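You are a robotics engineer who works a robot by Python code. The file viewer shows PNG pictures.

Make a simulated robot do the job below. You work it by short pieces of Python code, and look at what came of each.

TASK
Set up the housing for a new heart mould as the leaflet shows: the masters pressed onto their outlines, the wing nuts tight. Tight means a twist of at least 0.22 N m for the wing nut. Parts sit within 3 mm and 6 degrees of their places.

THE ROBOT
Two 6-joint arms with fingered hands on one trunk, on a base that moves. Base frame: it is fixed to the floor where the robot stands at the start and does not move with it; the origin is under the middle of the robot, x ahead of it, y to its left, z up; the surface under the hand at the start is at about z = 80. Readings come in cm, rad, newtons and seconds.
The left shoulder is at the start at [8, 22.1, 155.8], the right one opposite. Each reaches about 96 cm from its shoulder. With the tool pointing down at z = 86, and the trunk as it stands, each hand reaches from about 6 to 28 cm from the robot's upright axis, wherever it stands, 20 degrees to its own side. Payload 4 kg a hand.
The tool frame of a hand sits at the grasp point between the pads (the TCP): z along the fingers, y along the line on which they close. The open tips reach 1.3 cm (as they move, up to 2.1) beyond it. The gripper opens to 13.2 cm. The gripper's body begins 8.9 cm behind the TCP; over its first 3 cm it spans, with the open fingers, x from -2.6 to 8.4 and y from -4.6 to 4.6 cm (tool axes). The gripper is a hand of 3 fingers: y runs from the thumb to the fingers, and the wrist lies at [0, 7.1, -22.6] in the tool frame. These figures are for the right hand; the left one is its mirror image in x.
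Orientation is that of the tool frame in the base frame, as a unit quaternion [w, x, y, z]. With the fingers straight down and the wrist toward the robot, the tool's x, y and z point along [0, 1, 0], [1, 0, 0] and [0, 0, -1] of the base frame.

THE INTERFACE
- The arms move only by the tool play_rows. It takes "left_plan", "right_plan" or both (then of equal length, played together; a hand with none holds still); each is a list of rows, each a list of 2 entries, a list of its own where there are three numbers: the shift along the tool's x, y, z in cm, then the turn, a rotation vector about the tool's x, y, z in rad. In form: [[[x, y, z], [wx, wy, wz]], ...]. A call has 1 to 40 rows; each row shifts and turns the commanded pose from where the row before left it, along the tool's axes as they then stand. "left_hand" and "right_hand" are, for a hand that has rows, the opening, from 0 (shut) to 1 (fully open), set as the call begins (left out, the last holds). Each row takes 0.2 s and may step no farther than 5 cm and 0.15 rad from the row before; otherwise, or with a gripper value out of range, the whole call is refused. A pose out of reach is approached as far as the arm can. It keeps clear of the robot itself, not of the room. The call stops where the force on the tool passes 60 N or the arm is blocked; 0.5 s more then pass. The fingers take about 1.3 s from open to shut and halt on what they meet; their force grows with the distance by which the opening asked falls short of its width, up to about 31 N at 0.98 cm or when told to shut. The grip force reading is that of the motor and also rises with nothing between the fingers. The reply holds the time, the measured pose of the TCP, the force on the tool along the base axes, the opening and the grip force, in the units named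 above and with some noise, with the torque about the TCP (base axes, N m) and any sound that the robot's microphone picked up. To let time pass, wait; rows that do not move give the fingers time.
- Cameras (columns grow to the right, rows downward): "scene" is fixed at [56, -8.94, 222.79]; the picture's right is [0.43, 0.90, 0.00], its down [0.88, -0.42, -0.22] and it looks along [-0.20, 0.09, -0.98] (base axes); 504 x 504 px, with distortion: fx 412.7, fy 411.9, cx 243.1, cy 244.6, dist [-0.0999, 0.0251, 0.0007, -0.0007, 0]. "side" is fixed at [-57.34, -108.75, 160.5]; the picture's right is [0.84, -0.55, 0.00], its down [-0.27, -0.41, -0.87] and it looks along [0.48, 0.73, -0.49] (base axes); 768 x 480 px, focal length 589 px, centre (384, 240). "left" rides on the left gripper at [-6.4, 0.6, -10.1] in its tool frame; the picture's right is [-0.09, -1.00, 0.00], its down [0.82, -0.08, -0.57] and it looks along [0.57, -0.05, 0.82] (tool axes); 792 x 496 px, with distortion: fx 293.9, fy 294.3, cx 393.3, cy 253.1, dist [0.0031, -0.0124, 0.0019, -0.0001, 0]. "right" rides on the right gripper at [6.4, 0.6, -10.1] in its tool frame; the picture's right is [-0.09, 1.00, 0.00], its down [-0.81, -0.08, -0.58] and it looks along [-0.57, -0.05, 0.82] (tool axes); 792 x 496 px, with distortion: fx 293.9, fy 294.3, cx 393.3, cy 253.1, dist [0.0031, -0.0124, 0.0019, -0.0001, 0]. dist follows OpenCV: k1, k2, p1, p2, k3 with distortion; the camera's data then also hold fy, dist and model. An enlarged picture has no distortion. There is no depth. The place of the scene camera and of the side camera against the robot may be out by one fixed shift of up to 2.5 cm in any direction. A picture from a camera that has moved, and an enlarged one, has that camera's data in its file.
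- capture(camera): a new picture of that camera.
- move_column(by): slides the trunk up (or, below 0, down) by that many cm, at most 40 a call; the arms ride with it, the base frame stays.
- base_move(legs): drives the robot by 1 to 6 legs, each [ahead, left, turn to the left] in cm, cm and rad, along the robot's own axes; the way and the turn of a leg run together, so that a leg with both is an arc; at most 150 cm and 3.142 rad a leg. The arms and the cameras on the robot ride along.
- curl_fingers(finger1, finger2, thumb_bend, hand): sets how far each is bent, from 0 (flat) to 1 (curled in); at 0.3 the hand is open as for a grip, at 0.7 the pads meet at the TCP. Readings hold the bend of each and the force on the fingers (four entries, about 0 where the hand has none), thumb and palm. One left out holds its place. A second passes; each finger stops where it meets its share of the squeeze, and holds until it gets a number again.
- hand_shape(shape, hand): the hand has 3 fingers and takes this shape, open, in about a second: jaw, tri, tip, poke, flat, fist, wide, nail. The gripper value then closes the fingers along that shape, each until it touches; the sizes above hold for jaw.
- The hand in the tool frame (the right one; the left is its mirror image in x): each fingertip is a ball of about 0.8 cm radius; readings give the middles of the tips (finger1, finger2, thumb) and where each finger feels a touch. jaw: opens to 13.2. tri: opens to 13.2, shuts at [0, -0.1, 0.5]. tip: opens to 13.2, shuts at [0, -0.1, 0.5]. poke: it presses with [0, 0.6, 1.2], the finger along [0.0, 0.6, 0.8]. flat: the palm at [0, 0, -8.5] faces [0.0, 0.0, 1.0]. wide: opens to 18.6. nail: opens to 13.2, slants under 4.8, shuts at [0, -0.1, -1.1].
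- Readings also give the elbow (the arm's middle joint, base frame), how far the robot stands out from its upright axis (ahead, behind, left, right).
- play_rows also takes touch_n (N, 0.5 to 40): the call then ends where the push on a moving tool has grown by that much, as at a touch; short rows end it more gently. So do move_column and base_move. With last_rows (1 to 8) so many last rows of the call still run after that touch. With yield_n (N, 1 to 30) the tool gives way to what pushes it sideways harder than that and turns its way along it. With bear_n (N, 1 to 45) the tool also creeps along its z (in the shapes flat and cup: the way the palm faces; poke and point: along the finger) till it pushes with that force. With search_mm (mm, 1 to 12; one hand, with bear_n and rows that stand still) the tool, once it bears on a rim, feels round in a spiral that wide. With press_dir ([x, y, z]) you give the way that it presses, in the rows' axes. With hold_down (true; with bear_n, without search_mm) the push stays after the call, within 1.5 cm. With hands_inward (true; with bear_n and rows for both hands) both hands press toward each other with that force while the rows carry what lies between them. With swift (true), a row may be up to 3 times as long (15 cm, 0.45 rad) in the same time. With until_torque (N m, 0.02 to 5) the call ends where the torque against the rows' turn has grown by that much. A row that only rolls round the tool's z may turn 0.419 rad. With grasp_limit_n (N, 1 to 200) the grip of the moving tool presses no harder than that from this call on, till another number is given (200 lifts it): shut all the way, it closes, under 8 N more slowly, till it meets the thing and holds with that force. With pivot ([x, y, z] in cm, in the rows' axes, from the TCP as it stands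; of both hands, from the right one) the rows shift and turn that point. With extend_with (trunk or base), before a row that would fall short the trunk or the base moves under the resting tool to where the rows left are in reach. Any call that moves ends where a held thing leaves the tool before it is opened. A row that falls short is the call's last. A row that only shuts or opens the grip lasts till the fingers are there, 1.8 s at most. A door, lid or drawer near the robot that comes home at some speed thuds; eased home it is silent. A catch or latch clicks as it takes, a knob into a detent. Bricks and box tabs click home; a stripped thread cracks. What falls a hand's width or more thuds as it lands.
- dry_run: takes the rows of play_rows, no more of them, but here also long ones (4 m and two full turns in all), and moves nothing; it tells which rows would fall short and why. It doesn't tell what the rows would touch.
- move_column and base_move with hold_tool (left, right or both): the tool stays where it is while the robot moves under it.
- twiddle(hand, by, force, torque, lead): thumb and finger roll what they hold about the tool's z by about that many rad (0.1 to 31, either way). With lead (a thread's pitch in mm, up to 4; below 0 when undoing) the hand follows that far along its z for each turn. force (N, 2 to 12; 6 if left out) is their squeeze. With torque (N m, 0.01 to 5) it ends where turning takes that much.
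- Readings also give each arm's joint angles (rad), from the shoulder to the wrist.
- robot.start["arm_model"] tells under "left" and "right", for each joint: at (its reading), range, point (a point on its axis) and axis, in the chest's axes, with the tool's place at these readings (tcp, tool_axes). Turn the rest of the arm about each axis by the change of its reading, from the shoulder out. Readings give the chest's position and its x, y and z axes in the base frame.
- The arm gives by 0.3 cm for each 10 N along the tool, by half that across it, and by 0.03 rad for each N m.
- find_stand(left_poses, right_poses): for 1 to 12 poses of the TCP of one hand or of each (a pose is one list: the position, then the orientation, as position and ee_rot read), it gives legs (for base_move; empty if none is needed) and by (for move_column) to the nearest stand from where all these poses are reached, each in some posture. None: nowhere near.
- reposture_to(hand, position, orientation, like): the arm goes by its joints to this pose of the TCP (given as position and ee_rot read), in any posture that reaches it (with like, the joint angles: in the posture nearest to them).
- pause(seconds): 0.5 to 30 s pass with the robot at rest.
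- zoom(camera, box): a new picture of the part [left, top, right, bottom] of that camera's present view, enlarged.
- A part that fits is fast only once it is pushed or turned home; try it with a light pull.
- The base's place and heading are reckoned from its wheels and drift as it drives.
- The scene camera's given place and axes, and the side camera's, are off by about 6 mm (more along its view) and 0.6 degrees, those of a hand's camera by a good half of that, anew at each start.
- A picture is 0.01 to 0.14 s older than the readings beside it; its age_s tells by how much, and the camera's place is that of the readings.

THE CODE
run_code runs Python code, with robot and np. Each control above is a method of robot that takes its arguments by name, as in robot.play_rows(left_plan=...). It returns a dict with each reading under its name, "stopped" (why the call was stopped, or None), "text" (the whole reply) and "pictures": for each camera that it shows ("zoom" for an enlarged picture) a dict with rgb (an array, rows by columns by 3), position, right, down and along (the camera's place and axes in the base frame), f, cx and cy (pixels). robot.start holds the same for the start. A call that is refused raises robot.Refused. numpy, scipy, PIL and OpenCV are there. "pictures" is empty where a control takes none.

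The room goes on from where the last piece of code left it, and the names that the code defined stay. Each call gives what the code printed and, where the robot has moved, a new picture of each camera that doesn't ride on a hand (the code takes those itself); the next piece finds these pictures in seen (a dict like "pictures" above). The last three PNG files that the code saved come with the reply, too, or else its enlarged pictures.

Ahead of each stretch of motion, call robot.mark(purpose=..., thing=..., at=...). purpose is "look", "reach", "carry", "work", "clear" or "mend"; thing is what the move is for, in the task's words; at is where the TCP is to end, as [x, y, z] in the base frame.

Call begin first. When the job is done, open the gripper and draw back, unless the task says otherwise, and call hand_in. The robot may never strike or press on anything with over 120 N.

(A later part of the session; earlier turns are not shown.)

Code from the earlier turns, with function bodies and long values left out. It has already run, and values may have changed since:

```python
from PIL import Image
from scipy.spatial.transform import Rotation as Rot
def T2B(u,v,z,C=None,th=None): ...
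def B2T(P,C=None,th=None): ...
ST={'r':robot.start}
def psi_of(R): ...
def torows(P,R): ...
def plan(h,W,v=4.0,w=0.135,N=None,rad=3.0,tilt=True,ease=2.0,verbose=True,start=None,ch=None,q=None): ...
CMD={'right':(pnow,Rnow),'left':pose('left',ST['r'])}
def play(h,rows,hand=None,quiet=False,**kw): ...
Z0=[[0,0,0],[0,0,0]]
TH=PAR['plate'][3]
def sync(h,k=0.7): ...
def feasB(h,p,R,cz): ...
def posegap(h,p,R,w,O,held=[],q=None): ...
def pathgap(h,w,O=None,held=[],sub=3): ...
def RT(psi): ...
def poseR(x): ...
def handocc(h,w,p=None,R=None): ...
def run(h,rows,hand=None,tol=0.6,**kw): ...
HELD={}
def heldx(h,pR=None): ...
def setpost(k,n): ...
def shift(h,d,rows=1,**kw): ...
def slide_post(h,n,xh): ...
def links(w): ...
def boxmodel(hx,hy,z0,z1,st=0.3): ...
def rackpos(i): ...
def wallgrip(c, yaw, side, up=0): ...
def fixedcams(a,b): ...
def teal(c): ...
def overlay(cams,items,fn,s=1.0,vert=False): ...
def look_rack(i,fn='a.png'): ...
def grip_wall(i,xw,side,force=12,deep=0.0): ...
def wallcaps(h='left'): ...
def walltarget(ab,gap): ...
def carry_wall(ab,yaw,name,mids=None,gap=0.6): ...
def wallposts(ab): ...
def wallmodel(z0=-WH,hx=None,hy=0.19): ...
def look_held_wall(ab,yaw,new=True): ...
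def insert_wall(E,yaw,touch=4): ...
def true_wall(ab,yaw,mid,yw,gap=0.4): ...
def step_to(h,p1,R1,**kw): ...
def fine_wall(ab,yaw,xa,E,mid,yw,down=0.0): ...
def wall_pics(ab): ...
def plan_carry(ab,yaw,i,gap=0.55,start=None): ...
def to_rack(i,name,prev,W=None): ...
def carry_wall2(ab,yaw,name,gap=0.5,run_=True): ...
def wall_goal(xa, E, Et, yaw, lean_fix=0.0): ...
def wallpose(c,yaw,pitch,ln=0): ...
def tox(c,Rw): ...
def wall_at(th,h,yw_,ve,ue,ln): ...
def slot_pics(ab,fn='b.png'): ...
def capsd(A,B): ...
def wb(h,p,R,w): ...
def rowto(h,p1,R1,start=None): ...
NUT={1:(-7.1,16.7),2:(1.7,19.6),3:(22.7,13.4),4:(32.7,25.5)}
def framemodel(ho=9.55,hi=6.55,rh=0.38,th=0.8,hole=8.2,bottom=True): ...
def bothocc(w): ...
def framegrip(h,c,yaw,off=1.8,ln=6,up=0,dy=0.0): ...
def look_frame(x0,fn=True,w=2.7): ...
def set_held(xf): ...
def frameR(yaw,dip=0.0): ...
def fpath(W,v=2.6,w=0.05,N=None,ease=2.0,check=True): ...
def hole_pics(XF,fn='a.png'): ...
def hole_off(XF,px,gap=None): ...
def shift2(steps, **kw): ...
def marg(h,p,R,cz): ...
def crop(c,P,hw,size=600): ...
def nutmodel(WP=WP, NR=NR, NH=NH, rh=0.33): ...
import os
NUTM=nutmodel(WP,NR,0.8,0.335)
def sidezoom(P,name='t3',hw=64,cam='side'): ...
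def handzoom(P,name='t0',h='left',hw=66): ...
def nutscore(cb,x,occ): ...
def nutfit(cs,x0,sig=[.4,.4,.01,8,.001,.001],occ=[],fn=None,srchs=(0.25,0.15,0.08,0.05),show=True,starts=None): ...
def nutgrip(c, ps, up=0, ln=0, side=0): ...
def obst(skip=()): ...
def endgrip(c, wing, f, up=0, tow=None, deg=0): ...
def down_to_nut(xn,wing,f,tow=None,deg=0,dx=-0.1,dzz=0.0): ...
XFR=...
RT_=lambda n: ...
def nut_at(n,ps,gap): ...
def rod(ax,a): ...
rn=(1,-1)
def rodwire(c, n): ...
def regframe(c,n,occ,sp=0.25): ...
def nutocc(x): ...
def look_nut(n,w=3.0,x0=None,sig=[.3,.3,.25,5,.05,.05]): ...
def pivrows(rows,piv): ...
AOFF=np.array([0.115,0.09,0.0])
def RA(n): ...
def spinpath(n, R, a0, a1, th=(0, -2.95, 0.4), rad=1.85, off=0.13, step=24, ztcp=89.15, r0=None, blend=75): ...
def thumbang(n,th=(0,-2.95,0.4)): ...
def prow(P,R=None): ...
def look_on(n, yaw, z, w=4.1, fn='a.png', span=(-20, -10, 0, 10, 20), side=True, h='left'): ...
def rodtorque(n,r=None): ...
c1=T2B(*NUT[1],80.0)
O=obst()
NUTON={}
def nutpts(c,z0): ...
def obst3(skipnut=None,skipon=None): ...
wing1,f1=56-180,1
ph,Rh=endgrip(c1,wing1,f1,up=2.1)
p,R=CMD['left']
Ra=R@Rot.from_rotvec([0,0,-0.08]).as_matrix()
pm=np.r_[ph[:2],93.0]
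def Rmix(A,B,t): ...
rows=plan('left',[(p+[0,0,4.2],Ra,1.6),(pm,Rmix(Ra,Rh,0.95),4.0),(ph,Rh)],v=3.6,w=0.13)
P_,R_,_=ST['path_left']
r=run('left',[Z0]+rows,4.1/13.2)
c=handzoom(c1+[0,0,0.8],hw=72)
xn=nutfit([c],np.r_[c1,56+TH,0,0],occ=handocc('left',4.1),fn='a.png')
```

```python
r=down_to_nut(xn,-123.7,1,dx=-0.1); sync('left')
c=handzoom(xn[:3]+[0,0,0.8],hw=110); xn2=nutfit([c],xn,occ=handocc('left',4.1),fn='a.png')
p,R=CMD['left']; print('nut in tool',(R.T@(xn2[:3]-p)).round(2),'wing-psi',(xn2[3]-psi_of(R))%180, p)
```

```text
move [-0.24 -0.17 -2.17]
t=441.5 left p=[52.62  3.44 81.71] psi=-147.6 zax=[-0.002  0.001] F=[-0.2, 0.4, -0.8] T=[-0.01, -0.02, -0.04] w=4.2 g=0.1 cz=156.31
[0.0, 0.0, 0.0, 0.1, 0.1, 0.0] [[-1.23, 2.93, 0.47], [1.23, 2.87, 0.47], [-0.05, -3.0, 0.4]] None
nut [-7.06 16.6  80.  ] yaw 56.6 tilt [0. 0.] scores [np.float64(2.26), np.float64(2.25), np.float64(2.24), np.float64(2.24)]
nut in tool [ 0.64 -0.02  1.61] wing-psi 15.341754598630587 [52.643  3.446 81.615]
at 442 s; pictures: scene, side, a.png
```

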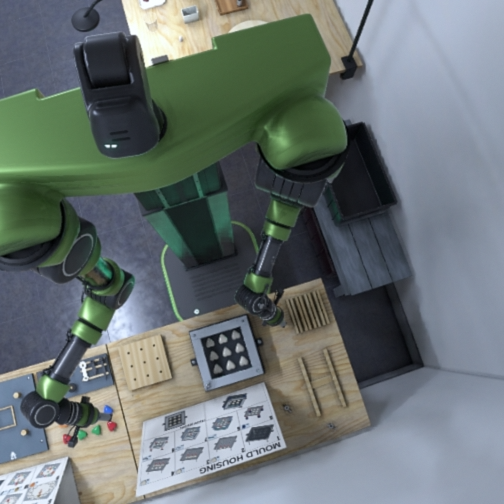

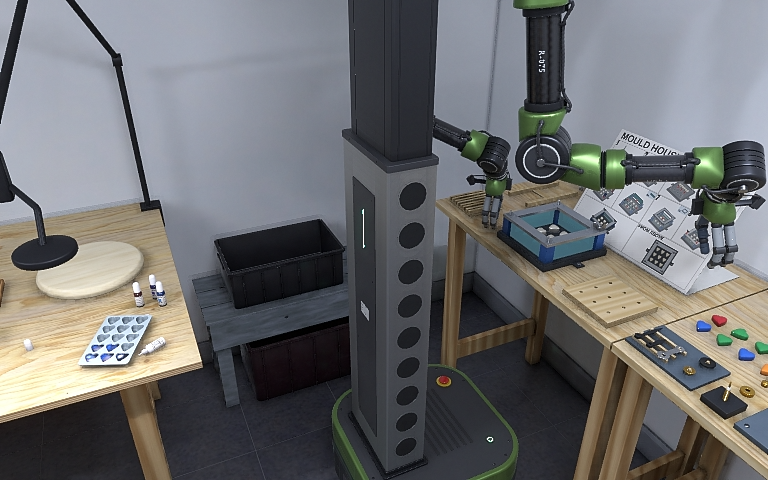

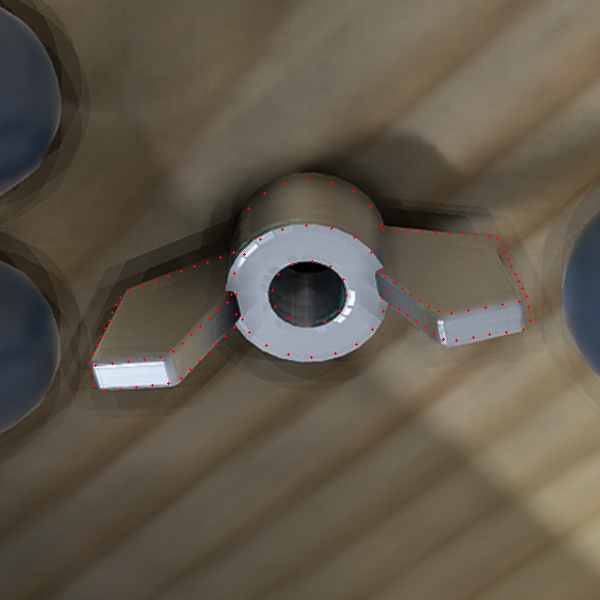

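```python
r=play('left',[Z0]*3,2.25/13.2,grasp_limit_n=10)
print(r['left_finger forces'],r['left_fingertips'],r.get('left_touch'))
c=handzoom(xn[:3]+[0,0,0.8],hw=110); xn3=nutfit([c],xn2,sig=[.3,.3,.03,8,.03,.03],occ=handocc('left',2.6),fn='a.png')
p,R=CMD['left']; print('nut in tool',(R.T@(xn3[:3]-p)).round(2),'wing-psi',(xn3[3]-psi_of(R))%180, p)
```

```text
t=442.9 left p=[52.63  3.44 81.7 ] psi=-147.6 zax=[-0.002  0.001] F=[-0.5, -0.8, -0.2] T=[0.0, 0.02, 0.02] w=2.71 g=10.2 cz=156.31
[0.1, 6.6, 0.0, 0.0, 6.7, 0.1] [[-1.22, 1.36, 0.27], [1.23, 2.39, 0.49], [-0.05, -1.98, 0.33]] [None, [0.98, 1.97, 0.38], [0.19, -1.45, 0.17]]
nut [-7.23 16.35 80.01] yaw 56.1 tilt [1.2 1.3] scores [np.float64(2.25), np.float64(2.24), np.float64(2.24), np.float64(2.24)]
nut in tool [0.71 0.27 1.6 ] wing-psi 14.923946496207122 [52.643  3.446 81.615]
at 443 s; pictures: scene, side, a.png
```

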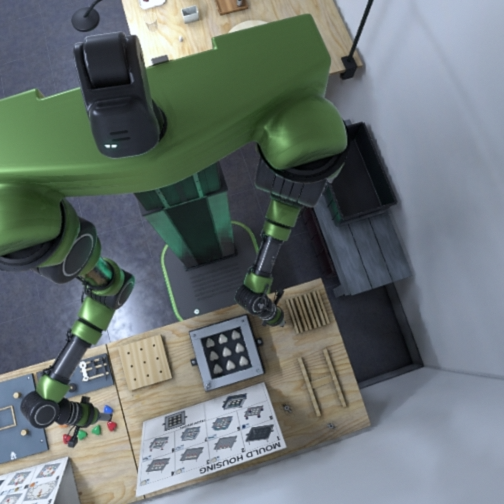

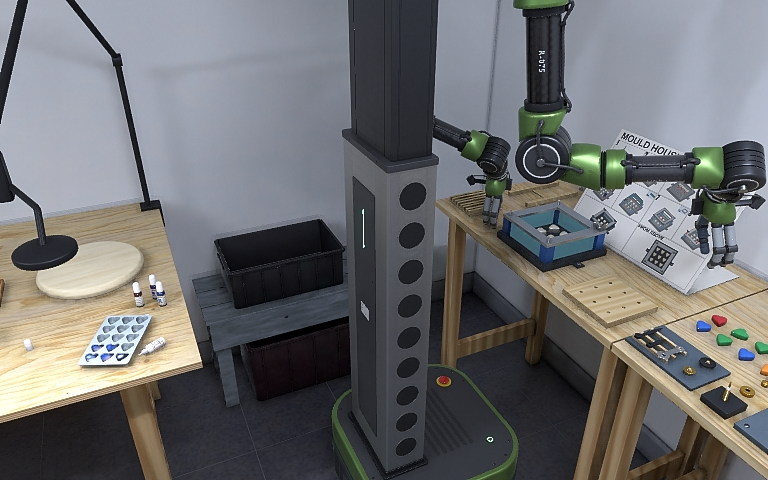

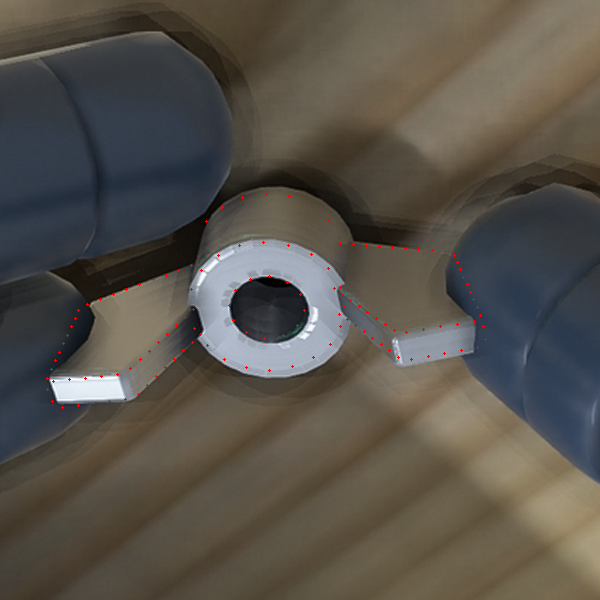

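```python
p,R=CMD['left']
HELD['left']=(np.array([0.6,0.25,1.6]),R.T@poseR(np.r_[0,0,0,xn3[3],0,0]))
NUTSIN=[3,4]; rn=(-1,1)
def over_rod(n,ps,gap):
    t,M=HELD['left']; Rt=RT(ps); return RA(n)+[0,0,gap]-Rt@t,Rt
def heldnut():
    t,M=HELD['left']; return [(t+M@[-1.6,0,1.2],t+M@[1.6,0,1.2],0.45),(t+M@[0,0,0.55],t+M@[0,0,0.6],0.75)]
p1,R1=over_rod(rn,-105,0.3)
rows=plan('left',[(np.r_[p[:2],92.2],Rmix(R,R1,0.15),4.0),(np.r_[p1[:2],92.2],R1,2.0),(p1,R1)],v=2.6,w=0.12)
print(pathgap('left',2.7,obst3(),held=heldnut()),len(rows))
robot.mark(purpose='carry',thing='wing nut',at=(p1-[0,0,1.45]).round(2).tolist())
r=run('left',rows); sync('left')
print(r['left_finger forces'],r['left_fingertips'],CMD['left'][0]-p1)
def look_hand(n,w=2.7,fn='a.png',side=True):
    p,R=CMD['left']; occ=handocc('left',w); x0=heldx('left'); x0[:3]+=-AOFF
    c=handzoom(RT_(n)+[0,0,0.3],hw=120); c['position']=np.array(c['position'])-AOFF-0.1*R[:,0]
    c2,M1=regframe(c,n,occ+nutocc(x0),0.15); d=c2['position']-c['position']; print('reg',d.round(2))
    x0[:3]+=d
    x=nutfit([c2],x0,sig=[.2,.2,.04,5,.03,.03],occ=occ); dd=x[:3]-RT_(n); print('nut minus rod tip: base',dd.round(3),'tool',(R.T@dd).round(3),' kin:',(R.T@(x0[:3]-d-RT_(n))).round(3))
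    ims=[]; L=[(c2,M1)]
    if side:
        cs=sidezoom(RT_(n)+[0,0,0.3],hw=16); cs2,M2=regframe(cs,n,occ+nutocc(x0),0.1); L.append((cs2,M2))
    for cc,M in L:
        cc=crop(cc,RT_(n)+[0,0,0.3],2.8,760); overlay([cc],[(NUTM,x),(M,XFR)],'tmp_.png'); ims.append(np.array(Image.open('tmp_.png')))
    os.remove('tmp_.png'); Image.fromarray(np.hstack(ims)).save(fn)
    return x,dd
xh,dn=look_hand(rn)
```

```text
left rows 10 tilt 0.0 margins [0.97 0.71 0.65 2.1  0.08 1.43] ikerr 0.01 maxdq 0.14
{'rods': (0.06, 10.0), 'frame': (1.71, 10.0), 'post3': (2.45, 10.0), 'walls': (2.54, 10.0), 'rackb': (3.57, 0.0)} 10
t=445.5 left p=[50.44 -4.71 90.74] psi=-113.7 zax=[ 0.004 -0.003] F=[1.0, -0.1, 0.0] T=[0.02, 0.02, -0.03] w=2.66 g=9.7 cz=156.31
[0.0, 7.2, 0.0, 0.0, 7.0, 0.1] [[-1.13, 1.33, 0.4], [1.23, 2.39, 0.49], [-0.05, -1.98, 0.33]] [ 0.115 -0.027 -0.16 ]
reg [ 0.15 -0.07  0.04]
nut [-7.94  8.14 89.15] yaw 90.6 tilt [1.7 2.4] scores [np.float64(1.85), np.float64(1.85), np.float64(1.84), np.float64(1.84)]
nut minus rod tip: base [ 0.244 -0.096  0.185] tool [ 0.262 -0.011 -0.185]  kin: [ 0.121 -0.023 -0.141]
at 446 s; pictures: scene, side, a.png
```

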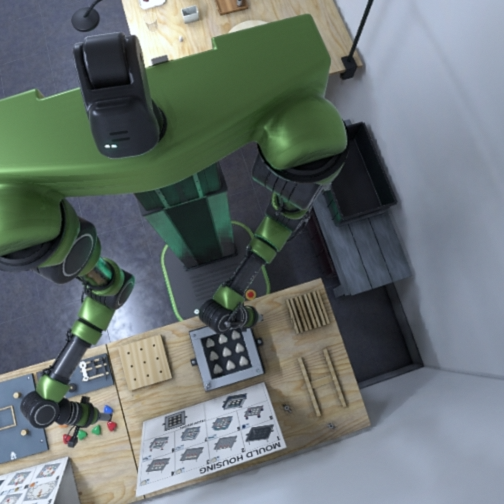

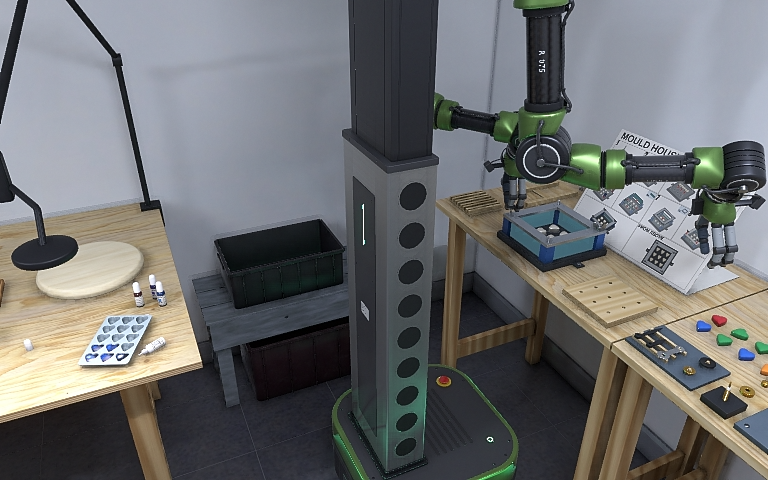

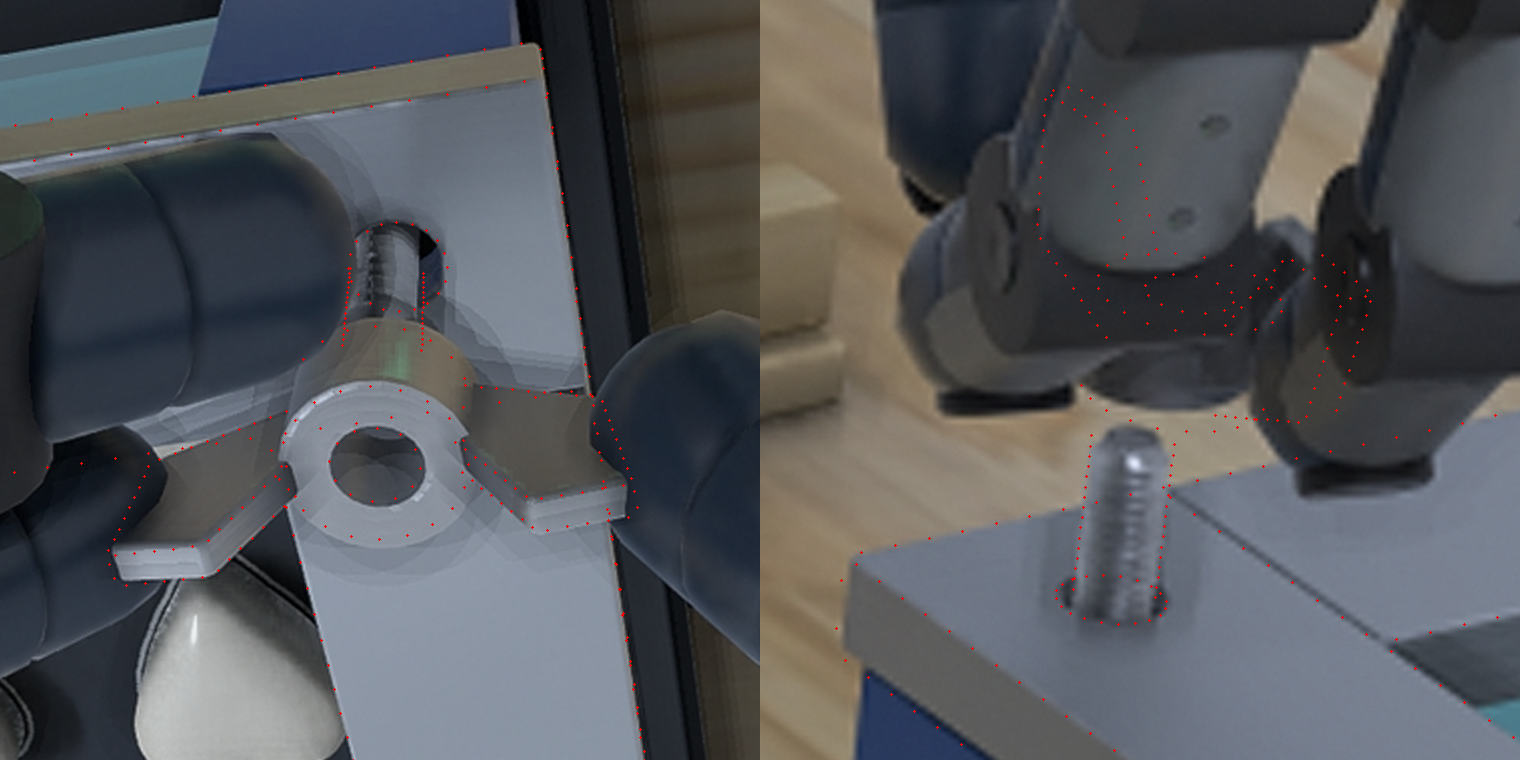

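```python
def look2(n,x0,w=2.7,fn='a.png',shrink=0.12):
    p,R=CMD['left']; occ=handocc('left',w)
    c=handzoom(RT_(n)+[0,0,0.3],hw=120); c['position']=np.array(c['position'])-AOFF-0.1*R[:,0]
    c2,M1=regframe(c,n,occ+nutocc(x0),0.15); d=c2['position']-c['position']; print('reg',d.round(2))
    cs=sidezoom(RT_(n)+[0,0,0.3],hw=16); cs2,M2=regframe(cs,n,occ+nutocc(x0),0.1)
    occ2=[(a+d-AOFF,b+d-AOFF,r_-shrink) for a,b,r_ in occ]
    x=nutfit([c2,cs2],x0,sig=[.2,.2,.2,5,.03,.03],occ=occ2); dd=x[:3]-RT_(n); print('nut minus rod tip: base',dd.round(3),'tool',(R.T@dd).round(3))
    ims=[]
    for cc,M in [(c2,M1),(cs2,M2)]:
        cc=crop(cc,RT_(n)+[0,0,0.3],2.0,760); overlay([cc],[(NUTM,x),(M,XFR)],'tmp_.png'); ims.append(np.array(Image.open('tmp_.png')))
    os.remove('tmp_.png'); Image.fromarray(np.hstack(ims)).save(fn)
    return x,dd,d
x0=xh.copy(); x0[2]+=0.1
xh,dn,dreg=look2(rn,x0)
```

```text
reg [ 0.15 -0.08  0.06]
nut [-8.08  8.24 89.37] yaw 92.3 tilt [4.7 2. ] scores [np.float64(1.96), np.float64(1.91), np.float64(1.91), np.float64(1.89)]
nut minus rod tip: base [0.125 0.029 0.408] tool [ 0.103 -0.077 -0.407]
at 446 s; pictures: a.png
```

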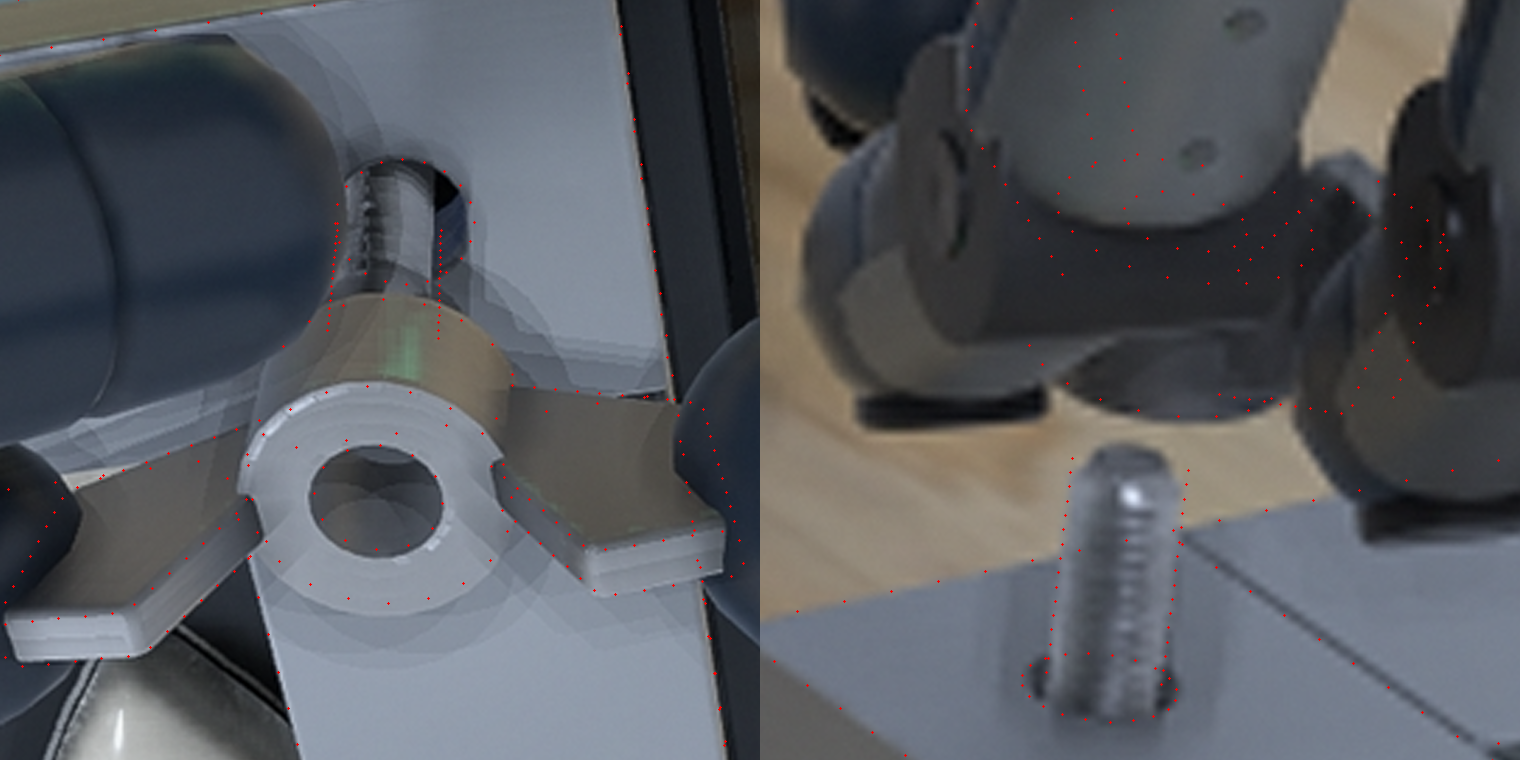

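```python
def look2(n,x0,w=2.7,fn='a.png',shrink=0.12,tilts=(0,5,10,15,-5)):
    p,R=CMD['left']; occ=handocc('left',w)
    c=handzoom(RT_(n)+[0,0,0.3],hw=120); c['position']=np.array(c['position'])-AOFF-0.1*R[:,0]
    c2,M1=regframe(c,n,occ+nutocc(x0),0.15); d=c2['position']-c['position']; print('reg',d.round(2))
    cs=sidezoom(RT_(n)+[0,0,0.3],hw=16); cs2,M2=regframe(cs,n,occ+nutocc(x0),0.1)
    occ2=[(a+d-AOFF,b+d-AOFF,r_-shrink) for a,b,r_ in occ]
    wd=np.array([np.cos(np.radians(x0[3])),np.sin(np.radians(x0[3])),0]); st=[]
    for a in tilts:
      for s in (1,-1):
        rv=wd*np.radians(a)*s; dp=np.array([0,0,1.0])-Rot.from_rotvec(rv).apply([0,0,1.0]); st.append(np.r_[dp,0,rv[:2]])
    x=nutfit([c2,cs2],x0,sig=[.2,.2,.2,5,.15,.15],occ=occ2,starts=st,srchs=(0.15,0.08,0.05)); dd=x[:3]-RT_(n); print('nut minus rod tip: base',dd.round(3),'tool',(R.T@dd).round(3),'axis in tool',(R.T@poseR(x)[:,2]).round(3))
    ims=[]
    for cc,M in [(c2,M1),(cs2,M2)]:
        cc=crop(cc,RT_(n)+[0,0,0.5],2.3,760); overlay([cc],[(NUTM,x),(M,XFR)],'tmp_.png'); ims.append(np.array(Image.open('tmp_.png')))
    os.remove('tmp_.png'); Image.fromarray(np.hstack(ims)).save(fn)
    return x,dd,d
x0=np.r_[RT_(rn)+[0.24,-0.08,0.3],90.6+TH,0,0]
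xh,dn,dreg=look2(rn,x0,tilts=(2,6,10,14))
```

```text
reg [ 0.15 -0.08  0.06]
nut [-8.07  8.26 89.34] yaw 93.1 tilt [6.  1.9] scores [np.float64(1.97), np.float64(1.92), np.float64(1.92), np.float64(1.92)]
nut minus rod tip: base [0.136 0.042 0.385] tool [ 0.108 -0.094 -0.385] axis in tool [ 0.075  0.081 -0.994]
at 446 s; pictures: a.png
```

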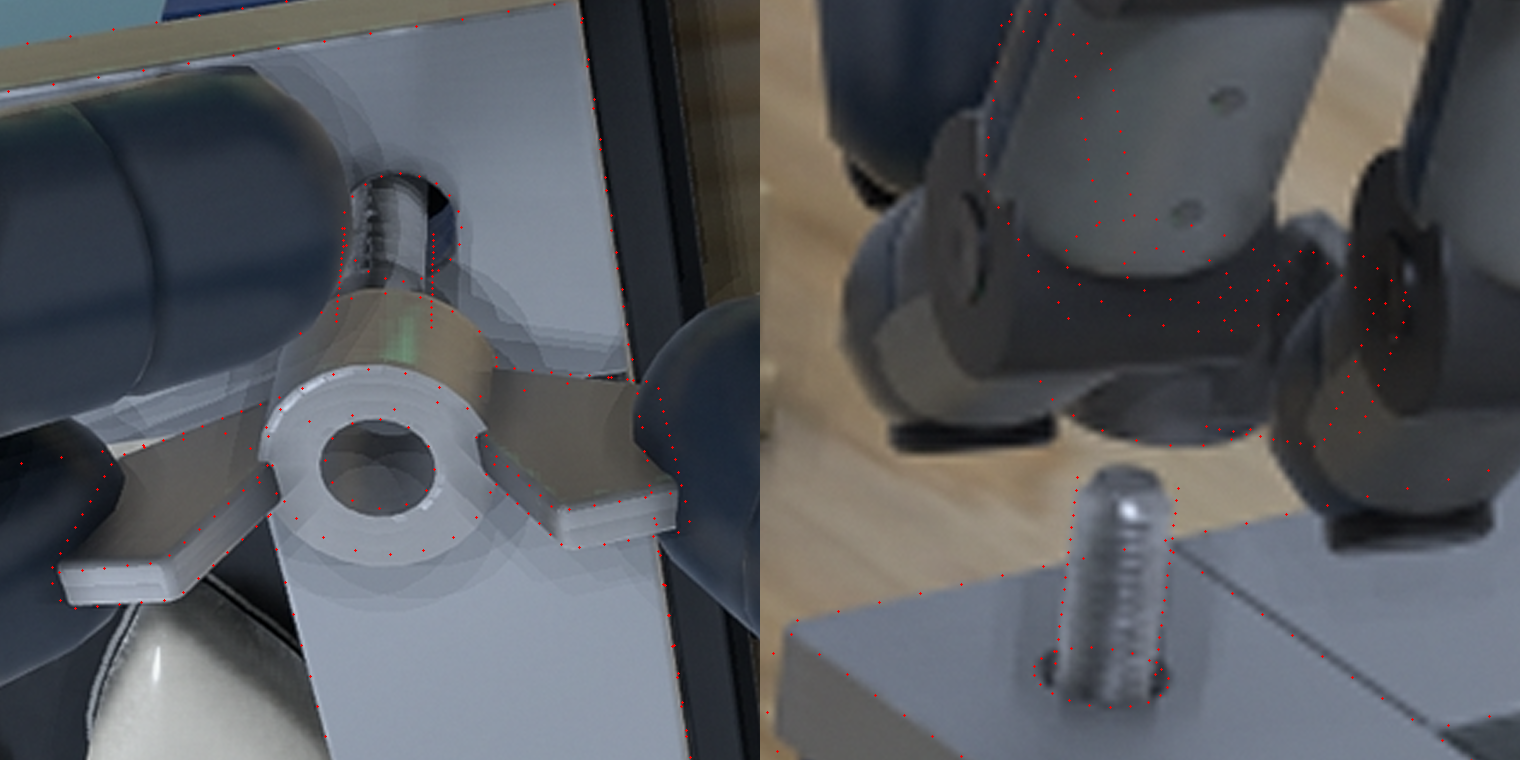

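```python
AOFF=np.array([0.115,0.09,0.0]); ZOFF=-0.12
p,R=CMD['left']; pbeg=p.copy()
rows=[[[-0.19,0.03,0.06],[0,0,0]],[[0,0,0.1],[0,0,0]]]+[[[0,0,0.19],[0,0,0]]]*7
r=play('left',rows,touch_n=3.0)
print(r['left_finger forces'],r['left_fingertips'],r.get('left_touch')); sync('left'); print('moved',(R.T@(CMD['left'][0]-pbeg)).round(2))
x0=np.r_[RT_(rn)+[0,0,0.33+CMD['left'][0][2]-pbeg[2]],91+TH,0,0]
xh,dn,dreg=look2(rn,x0,tilts=(1,5))
```

```text
t=447.7 left p=[50.22 -4.66 89.3 ] psi=-113.8 zax=[ 0.002 -0.002] F=[0.5, 0.5, -0.7] T=[-0.01, 0.01, -0.01] w=2.66 g=10.0 cz=156.39
[0.1, 7.2, 0.0, 0.0, 7.2, 0.0] [[-1.13, 1.33, 0.4], [1.23, 2.39, 0.49], [-0.05, -1.98, 0.33]] [None, [0.96, 1.9, 0.48], [0.21, -1.45, 0.2]]
moved [-0.2   0.07  1.43]
reg [ 0.12 -0.05  0.08]
nut [-8.23  8.23 87.9 ] yaw 93.7 tilt [ 6.3 -0.1] scores [np.float64(1.87), np.float64(1.84), np.float64(1.82), np.float64(1.82)]
nut minus rod tip: base [-0.027  0.045 -1.064] tool [-0.045 -0.031  1.064] axis in tool [ 0.045  0.102 -0.994]
at 448 s; pictures: scene, side, a.png
```

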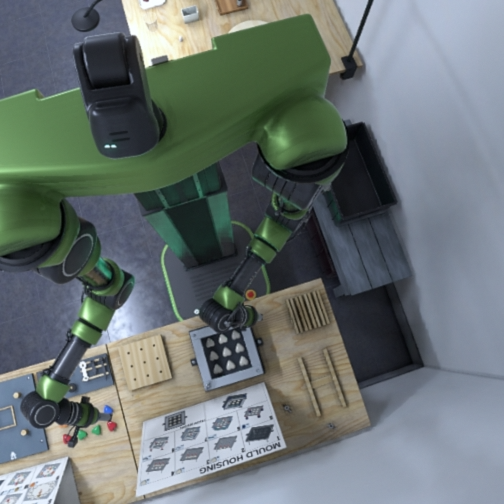

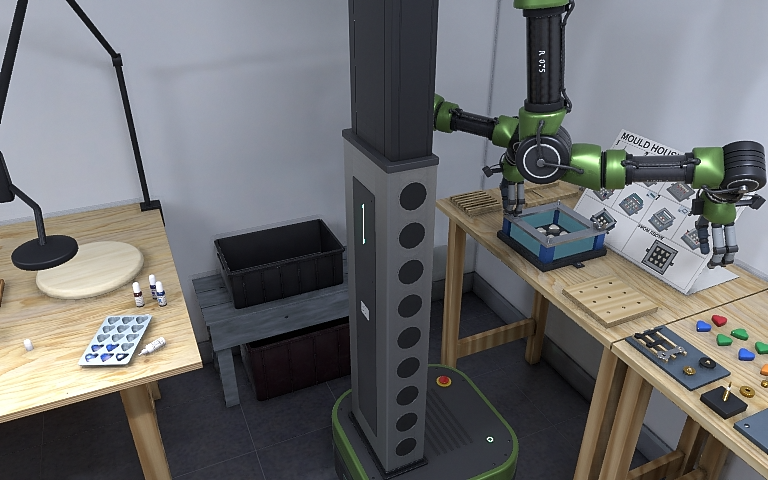

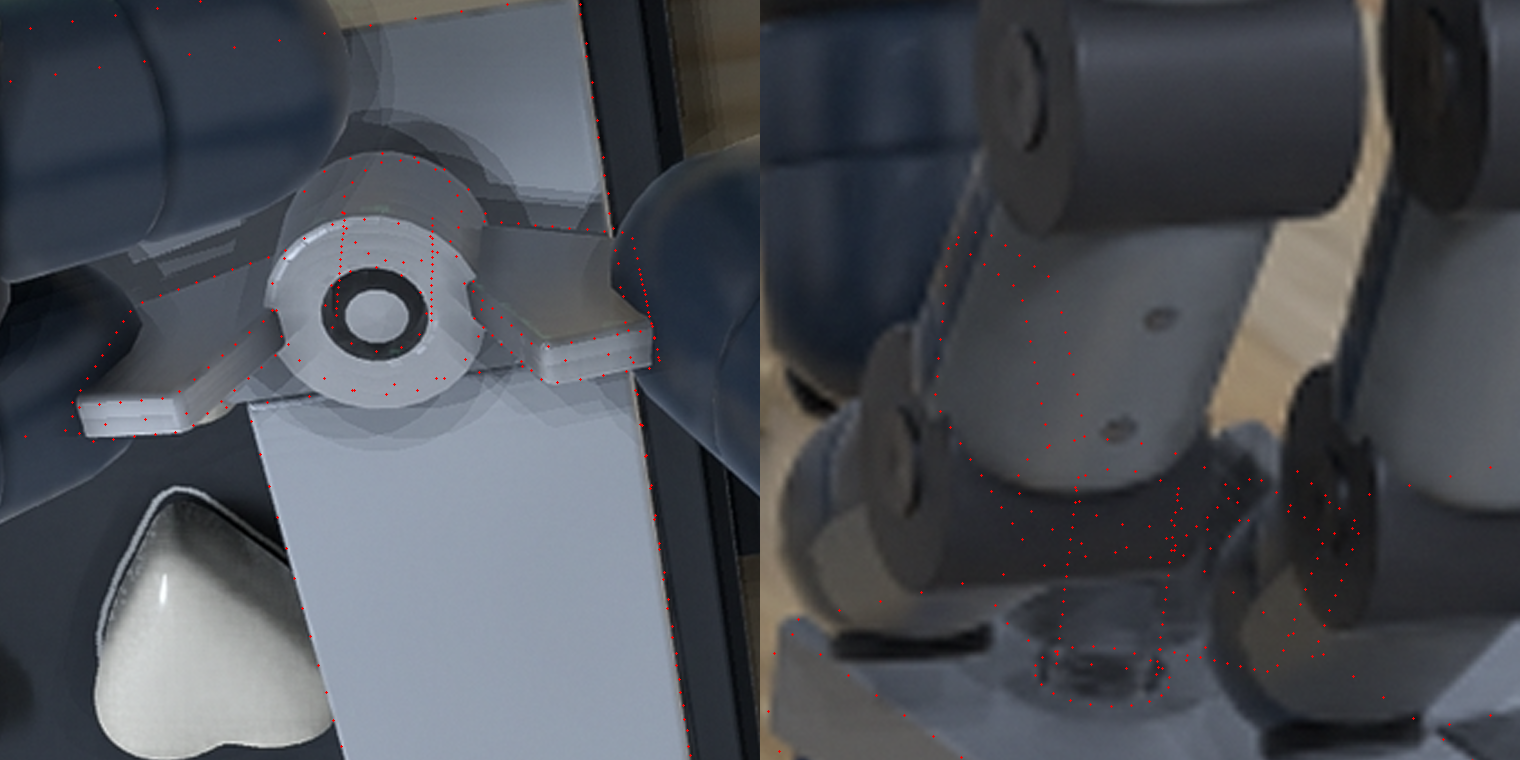

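```python
piv=[0.6,0.24,0]
robot.mark(purpose='work',thing='wing nut',at=(RA(rn)-RT(-158)@np.array(piv)).round(2).tolist()[:2]+[88.95])
rows=pivrows([[[0,0,0.15],[0,0,0]],[[0,0,0.12],[0,0,0.04]],[[0,0,0.04],[0,0,0.1]]]+[[[0,0,0.006],[0,0,0.14]]]*5+[[[0,0,0],[0,0,0.08]]],piv)
r=play('left',rows,until_torque=0.12)
print(r['left_finger forces'],r['left_fingertips'],r.get('left_touch')); sync('left')
p,R=CMD['left']
x0=np.r_[RT_(rn)+[0,0,-1.15],psi_of(R)+15+180,0,0]
xh,dn,dreg=look2(rn,x0,tilts=(1,5))
```

```text
t=450.1 left p=[50.74 -4.53 89.12] psi=-166.5 zax=[-0.001 -0.007] F=[-1.1, -0.1, 0.2] T=[-0.03, 0.02, -0.06] w=1.84 g=2.7 cz=156.31
[0.0, 1.5, 0.1, 0.0, 0.5, 0.0] [[-1.19, 1.32, 0.39], [1.22, 1.65, 0.43], [0.04, -1.43, 0.32]] [None, [1.47, 1.09, 0.43], [-0.45, -0.68, 0.31]]
reg [-0.01  0.08  0.09]
nut [-8.26  8.22 87.81] yaw 38.8 tilt [3.9 1.2] scores [np.float64(1.36), np.float64(1.34), np.float64(1.33), np.float64(1.33)]
nut minus rod tip: base [-0.058  0.031 -1.147] tool [-0.048  0.049  1.147] axis in tool [ 0.075 -0.005 -0.997]
at 450 s; pictures: scene, side, a.png
```

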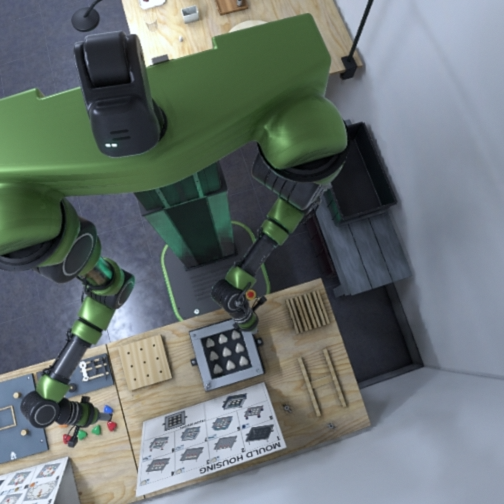

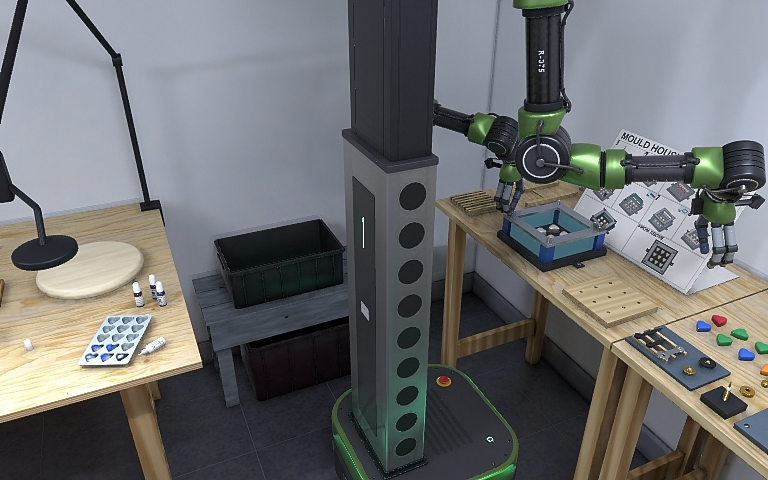

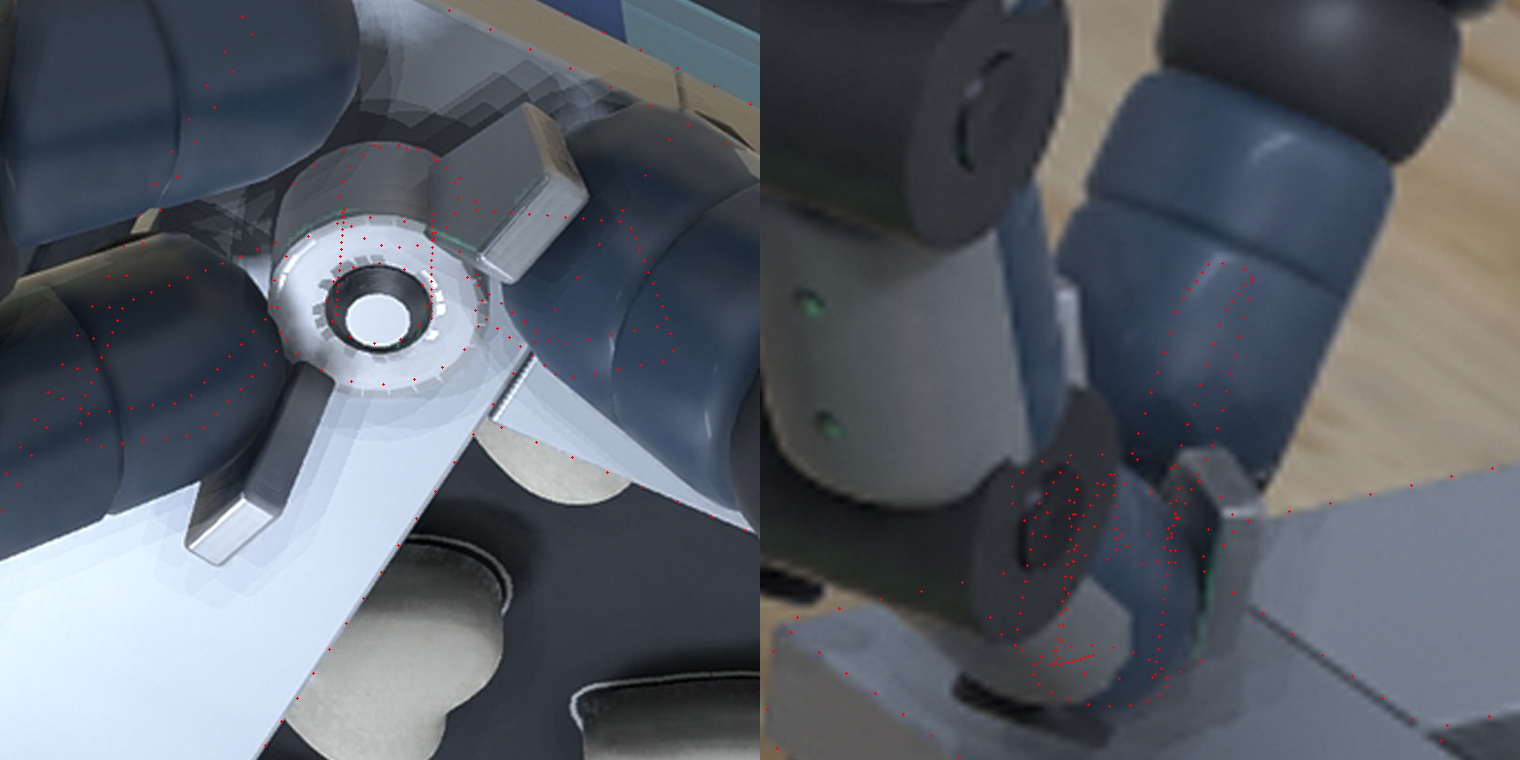

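```python
xo=look_on(rn,88,87.82,w=1.6,span=(-20,-10,0,10,20))
p,R=CMD['left']; print('rod in tool',(R.T@(RA(rn)-p)).round(2))
```

```text
reg [0.02 0.06 0.09]
nut [-8.24  8.24 87.95] yaw 78.0 tilt [0. 0.] scores [np.float64(2.14), np.float64(1.92), np.float64(1.6), np.float64(1.43)]
above frame 0.537 wing (table) 78.0
rod in tool [0.6  0.15 0.08]
at 450 s; pictures: a.png
```

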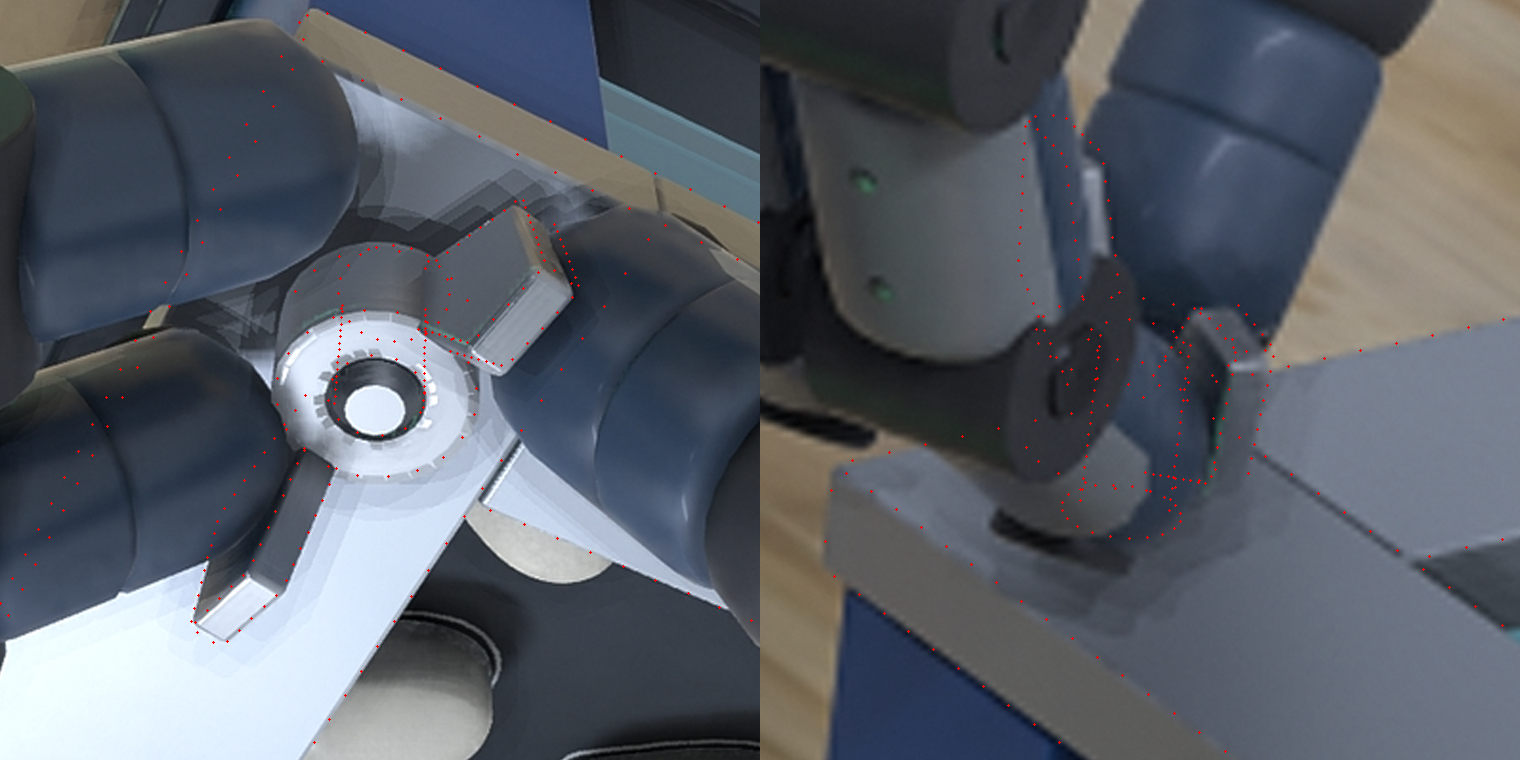

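```python
TH0=np.array([0,-2.92,0.4])
def thumbphi(n):
    p,R=CMD['left']; v=B2T(p+R@TH0)-B2T(RA(n)); return np.degrees(np.arctan2(v[1],v[0])),np.hypot(v[0],v[1])
def spinrows(n,total,ps1=None,z1=89.15,r0=None,blend=75,rad=1.88,off=0.13,step=24,turnrows=14,lead=2,zrows=None):
    p,R=CMD['left']; ps0=psi_of(R)-TH; ph0,rr0=thumbphi(n); k=int(np.ceil(total/step))
    dps=0 if ps1 is None else ps1; Ps=[p]; Rs=[R]
    for i in range(1,k+1):
        a=total*i/k; s=min(1,i/turnrows); ps=ps0+dps*s; Rt=R if ps1 is None else Rmix(Rot.from_euler('z',dps*s,degrees=True).as_matrix()@R,RT(ps),s); phi=ph0-a
        rr=rad+off*np.sin(np.radians(90+ps-phi)); s2=min(1,a/blend); rr=rr0+(rr-rr0)*(1-(1-s2)**2)
        q=RA(n)+rr*np.array([np.cos(np.radians(phi+TH)),np.sin(np.radians(phi+TH)),0])-Rt@TH0; q[2]=p[2]+(z1-p[2])*min(1,i/(zrows or 2))
        Ps.append(q); Rs.append(Rt)
    return [Z0]*lead+torows(np.array(Ps),Rot.from_matrix(Rs)),Ps[-1]
print(thumbphi(rn),CMD['left'][0])
rows,pe=spinrows(rn,103+740,ps1=55,z1=89.17)
print(len(rows),robot.dry_run(left_plan=rows)['text'])
robot.mark(purpose='work',thing='wing nut',at=pe.round(2).tolist())
r=play('left',rows,4.1/13.2,touch_n=7,grasp_limit_n=200)
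print(r['left_finger forces'],r['left_fingertips'],r.get('left_touch'),thumbphi(rn))
xo=look_on(rn,thumbphi(rn)[0]-35,87.7,w=4.1,span=(-20,-10,0,10,20))
```

```text
(np.float64(33.519835585643655), np.float64(3.1247531338274395)) [50.706 -4.501 89.033]
38 every row is in reach
left fingertips at the last pose, as now bent (base frame): [[47.7, -10.6, 88.8], [49.8, -11.7, 88.8], [49.8, -8.5, 88.9]]
t=458.4 left p=[51.45 -9.03 89.26] psi=-111.9 zax=[-0.004 -0.001] F=[3.3, -2.1, -0.6] T=[0.0, 0.02, -0.08] w=3.87 g=0.1 cz=156.31
    ["stopped in row 21 (left hand): the force on the tool changed by as much as was asked; the commanded pose now lies on the row's line, as far along as the tool got"]
[0.0, 0.0, 0.0, 0.1, 3.2, 0.0] [[-1.11, 2.79, 0.56], [1.24, 2.88, 0.52], [0.0, -2.52, 0.28]] [None, None, [-0.49, -2.98, -0.2]] (np.float64(-25.52878206493062), np.float64(2.178931604128423))
reg [ 0.06 -0.13  0.17]
nut [-8.18  8.2  87.74] yaw -35.9 tilt [ 0. -0.] scores [np.float64(1.36), np.float64(1.19), np.float64(1.17), np.float64(1.16)]
above frame 0.332 wing (table) 144.1
at 458 s; pictures: scene, side, a.png
```

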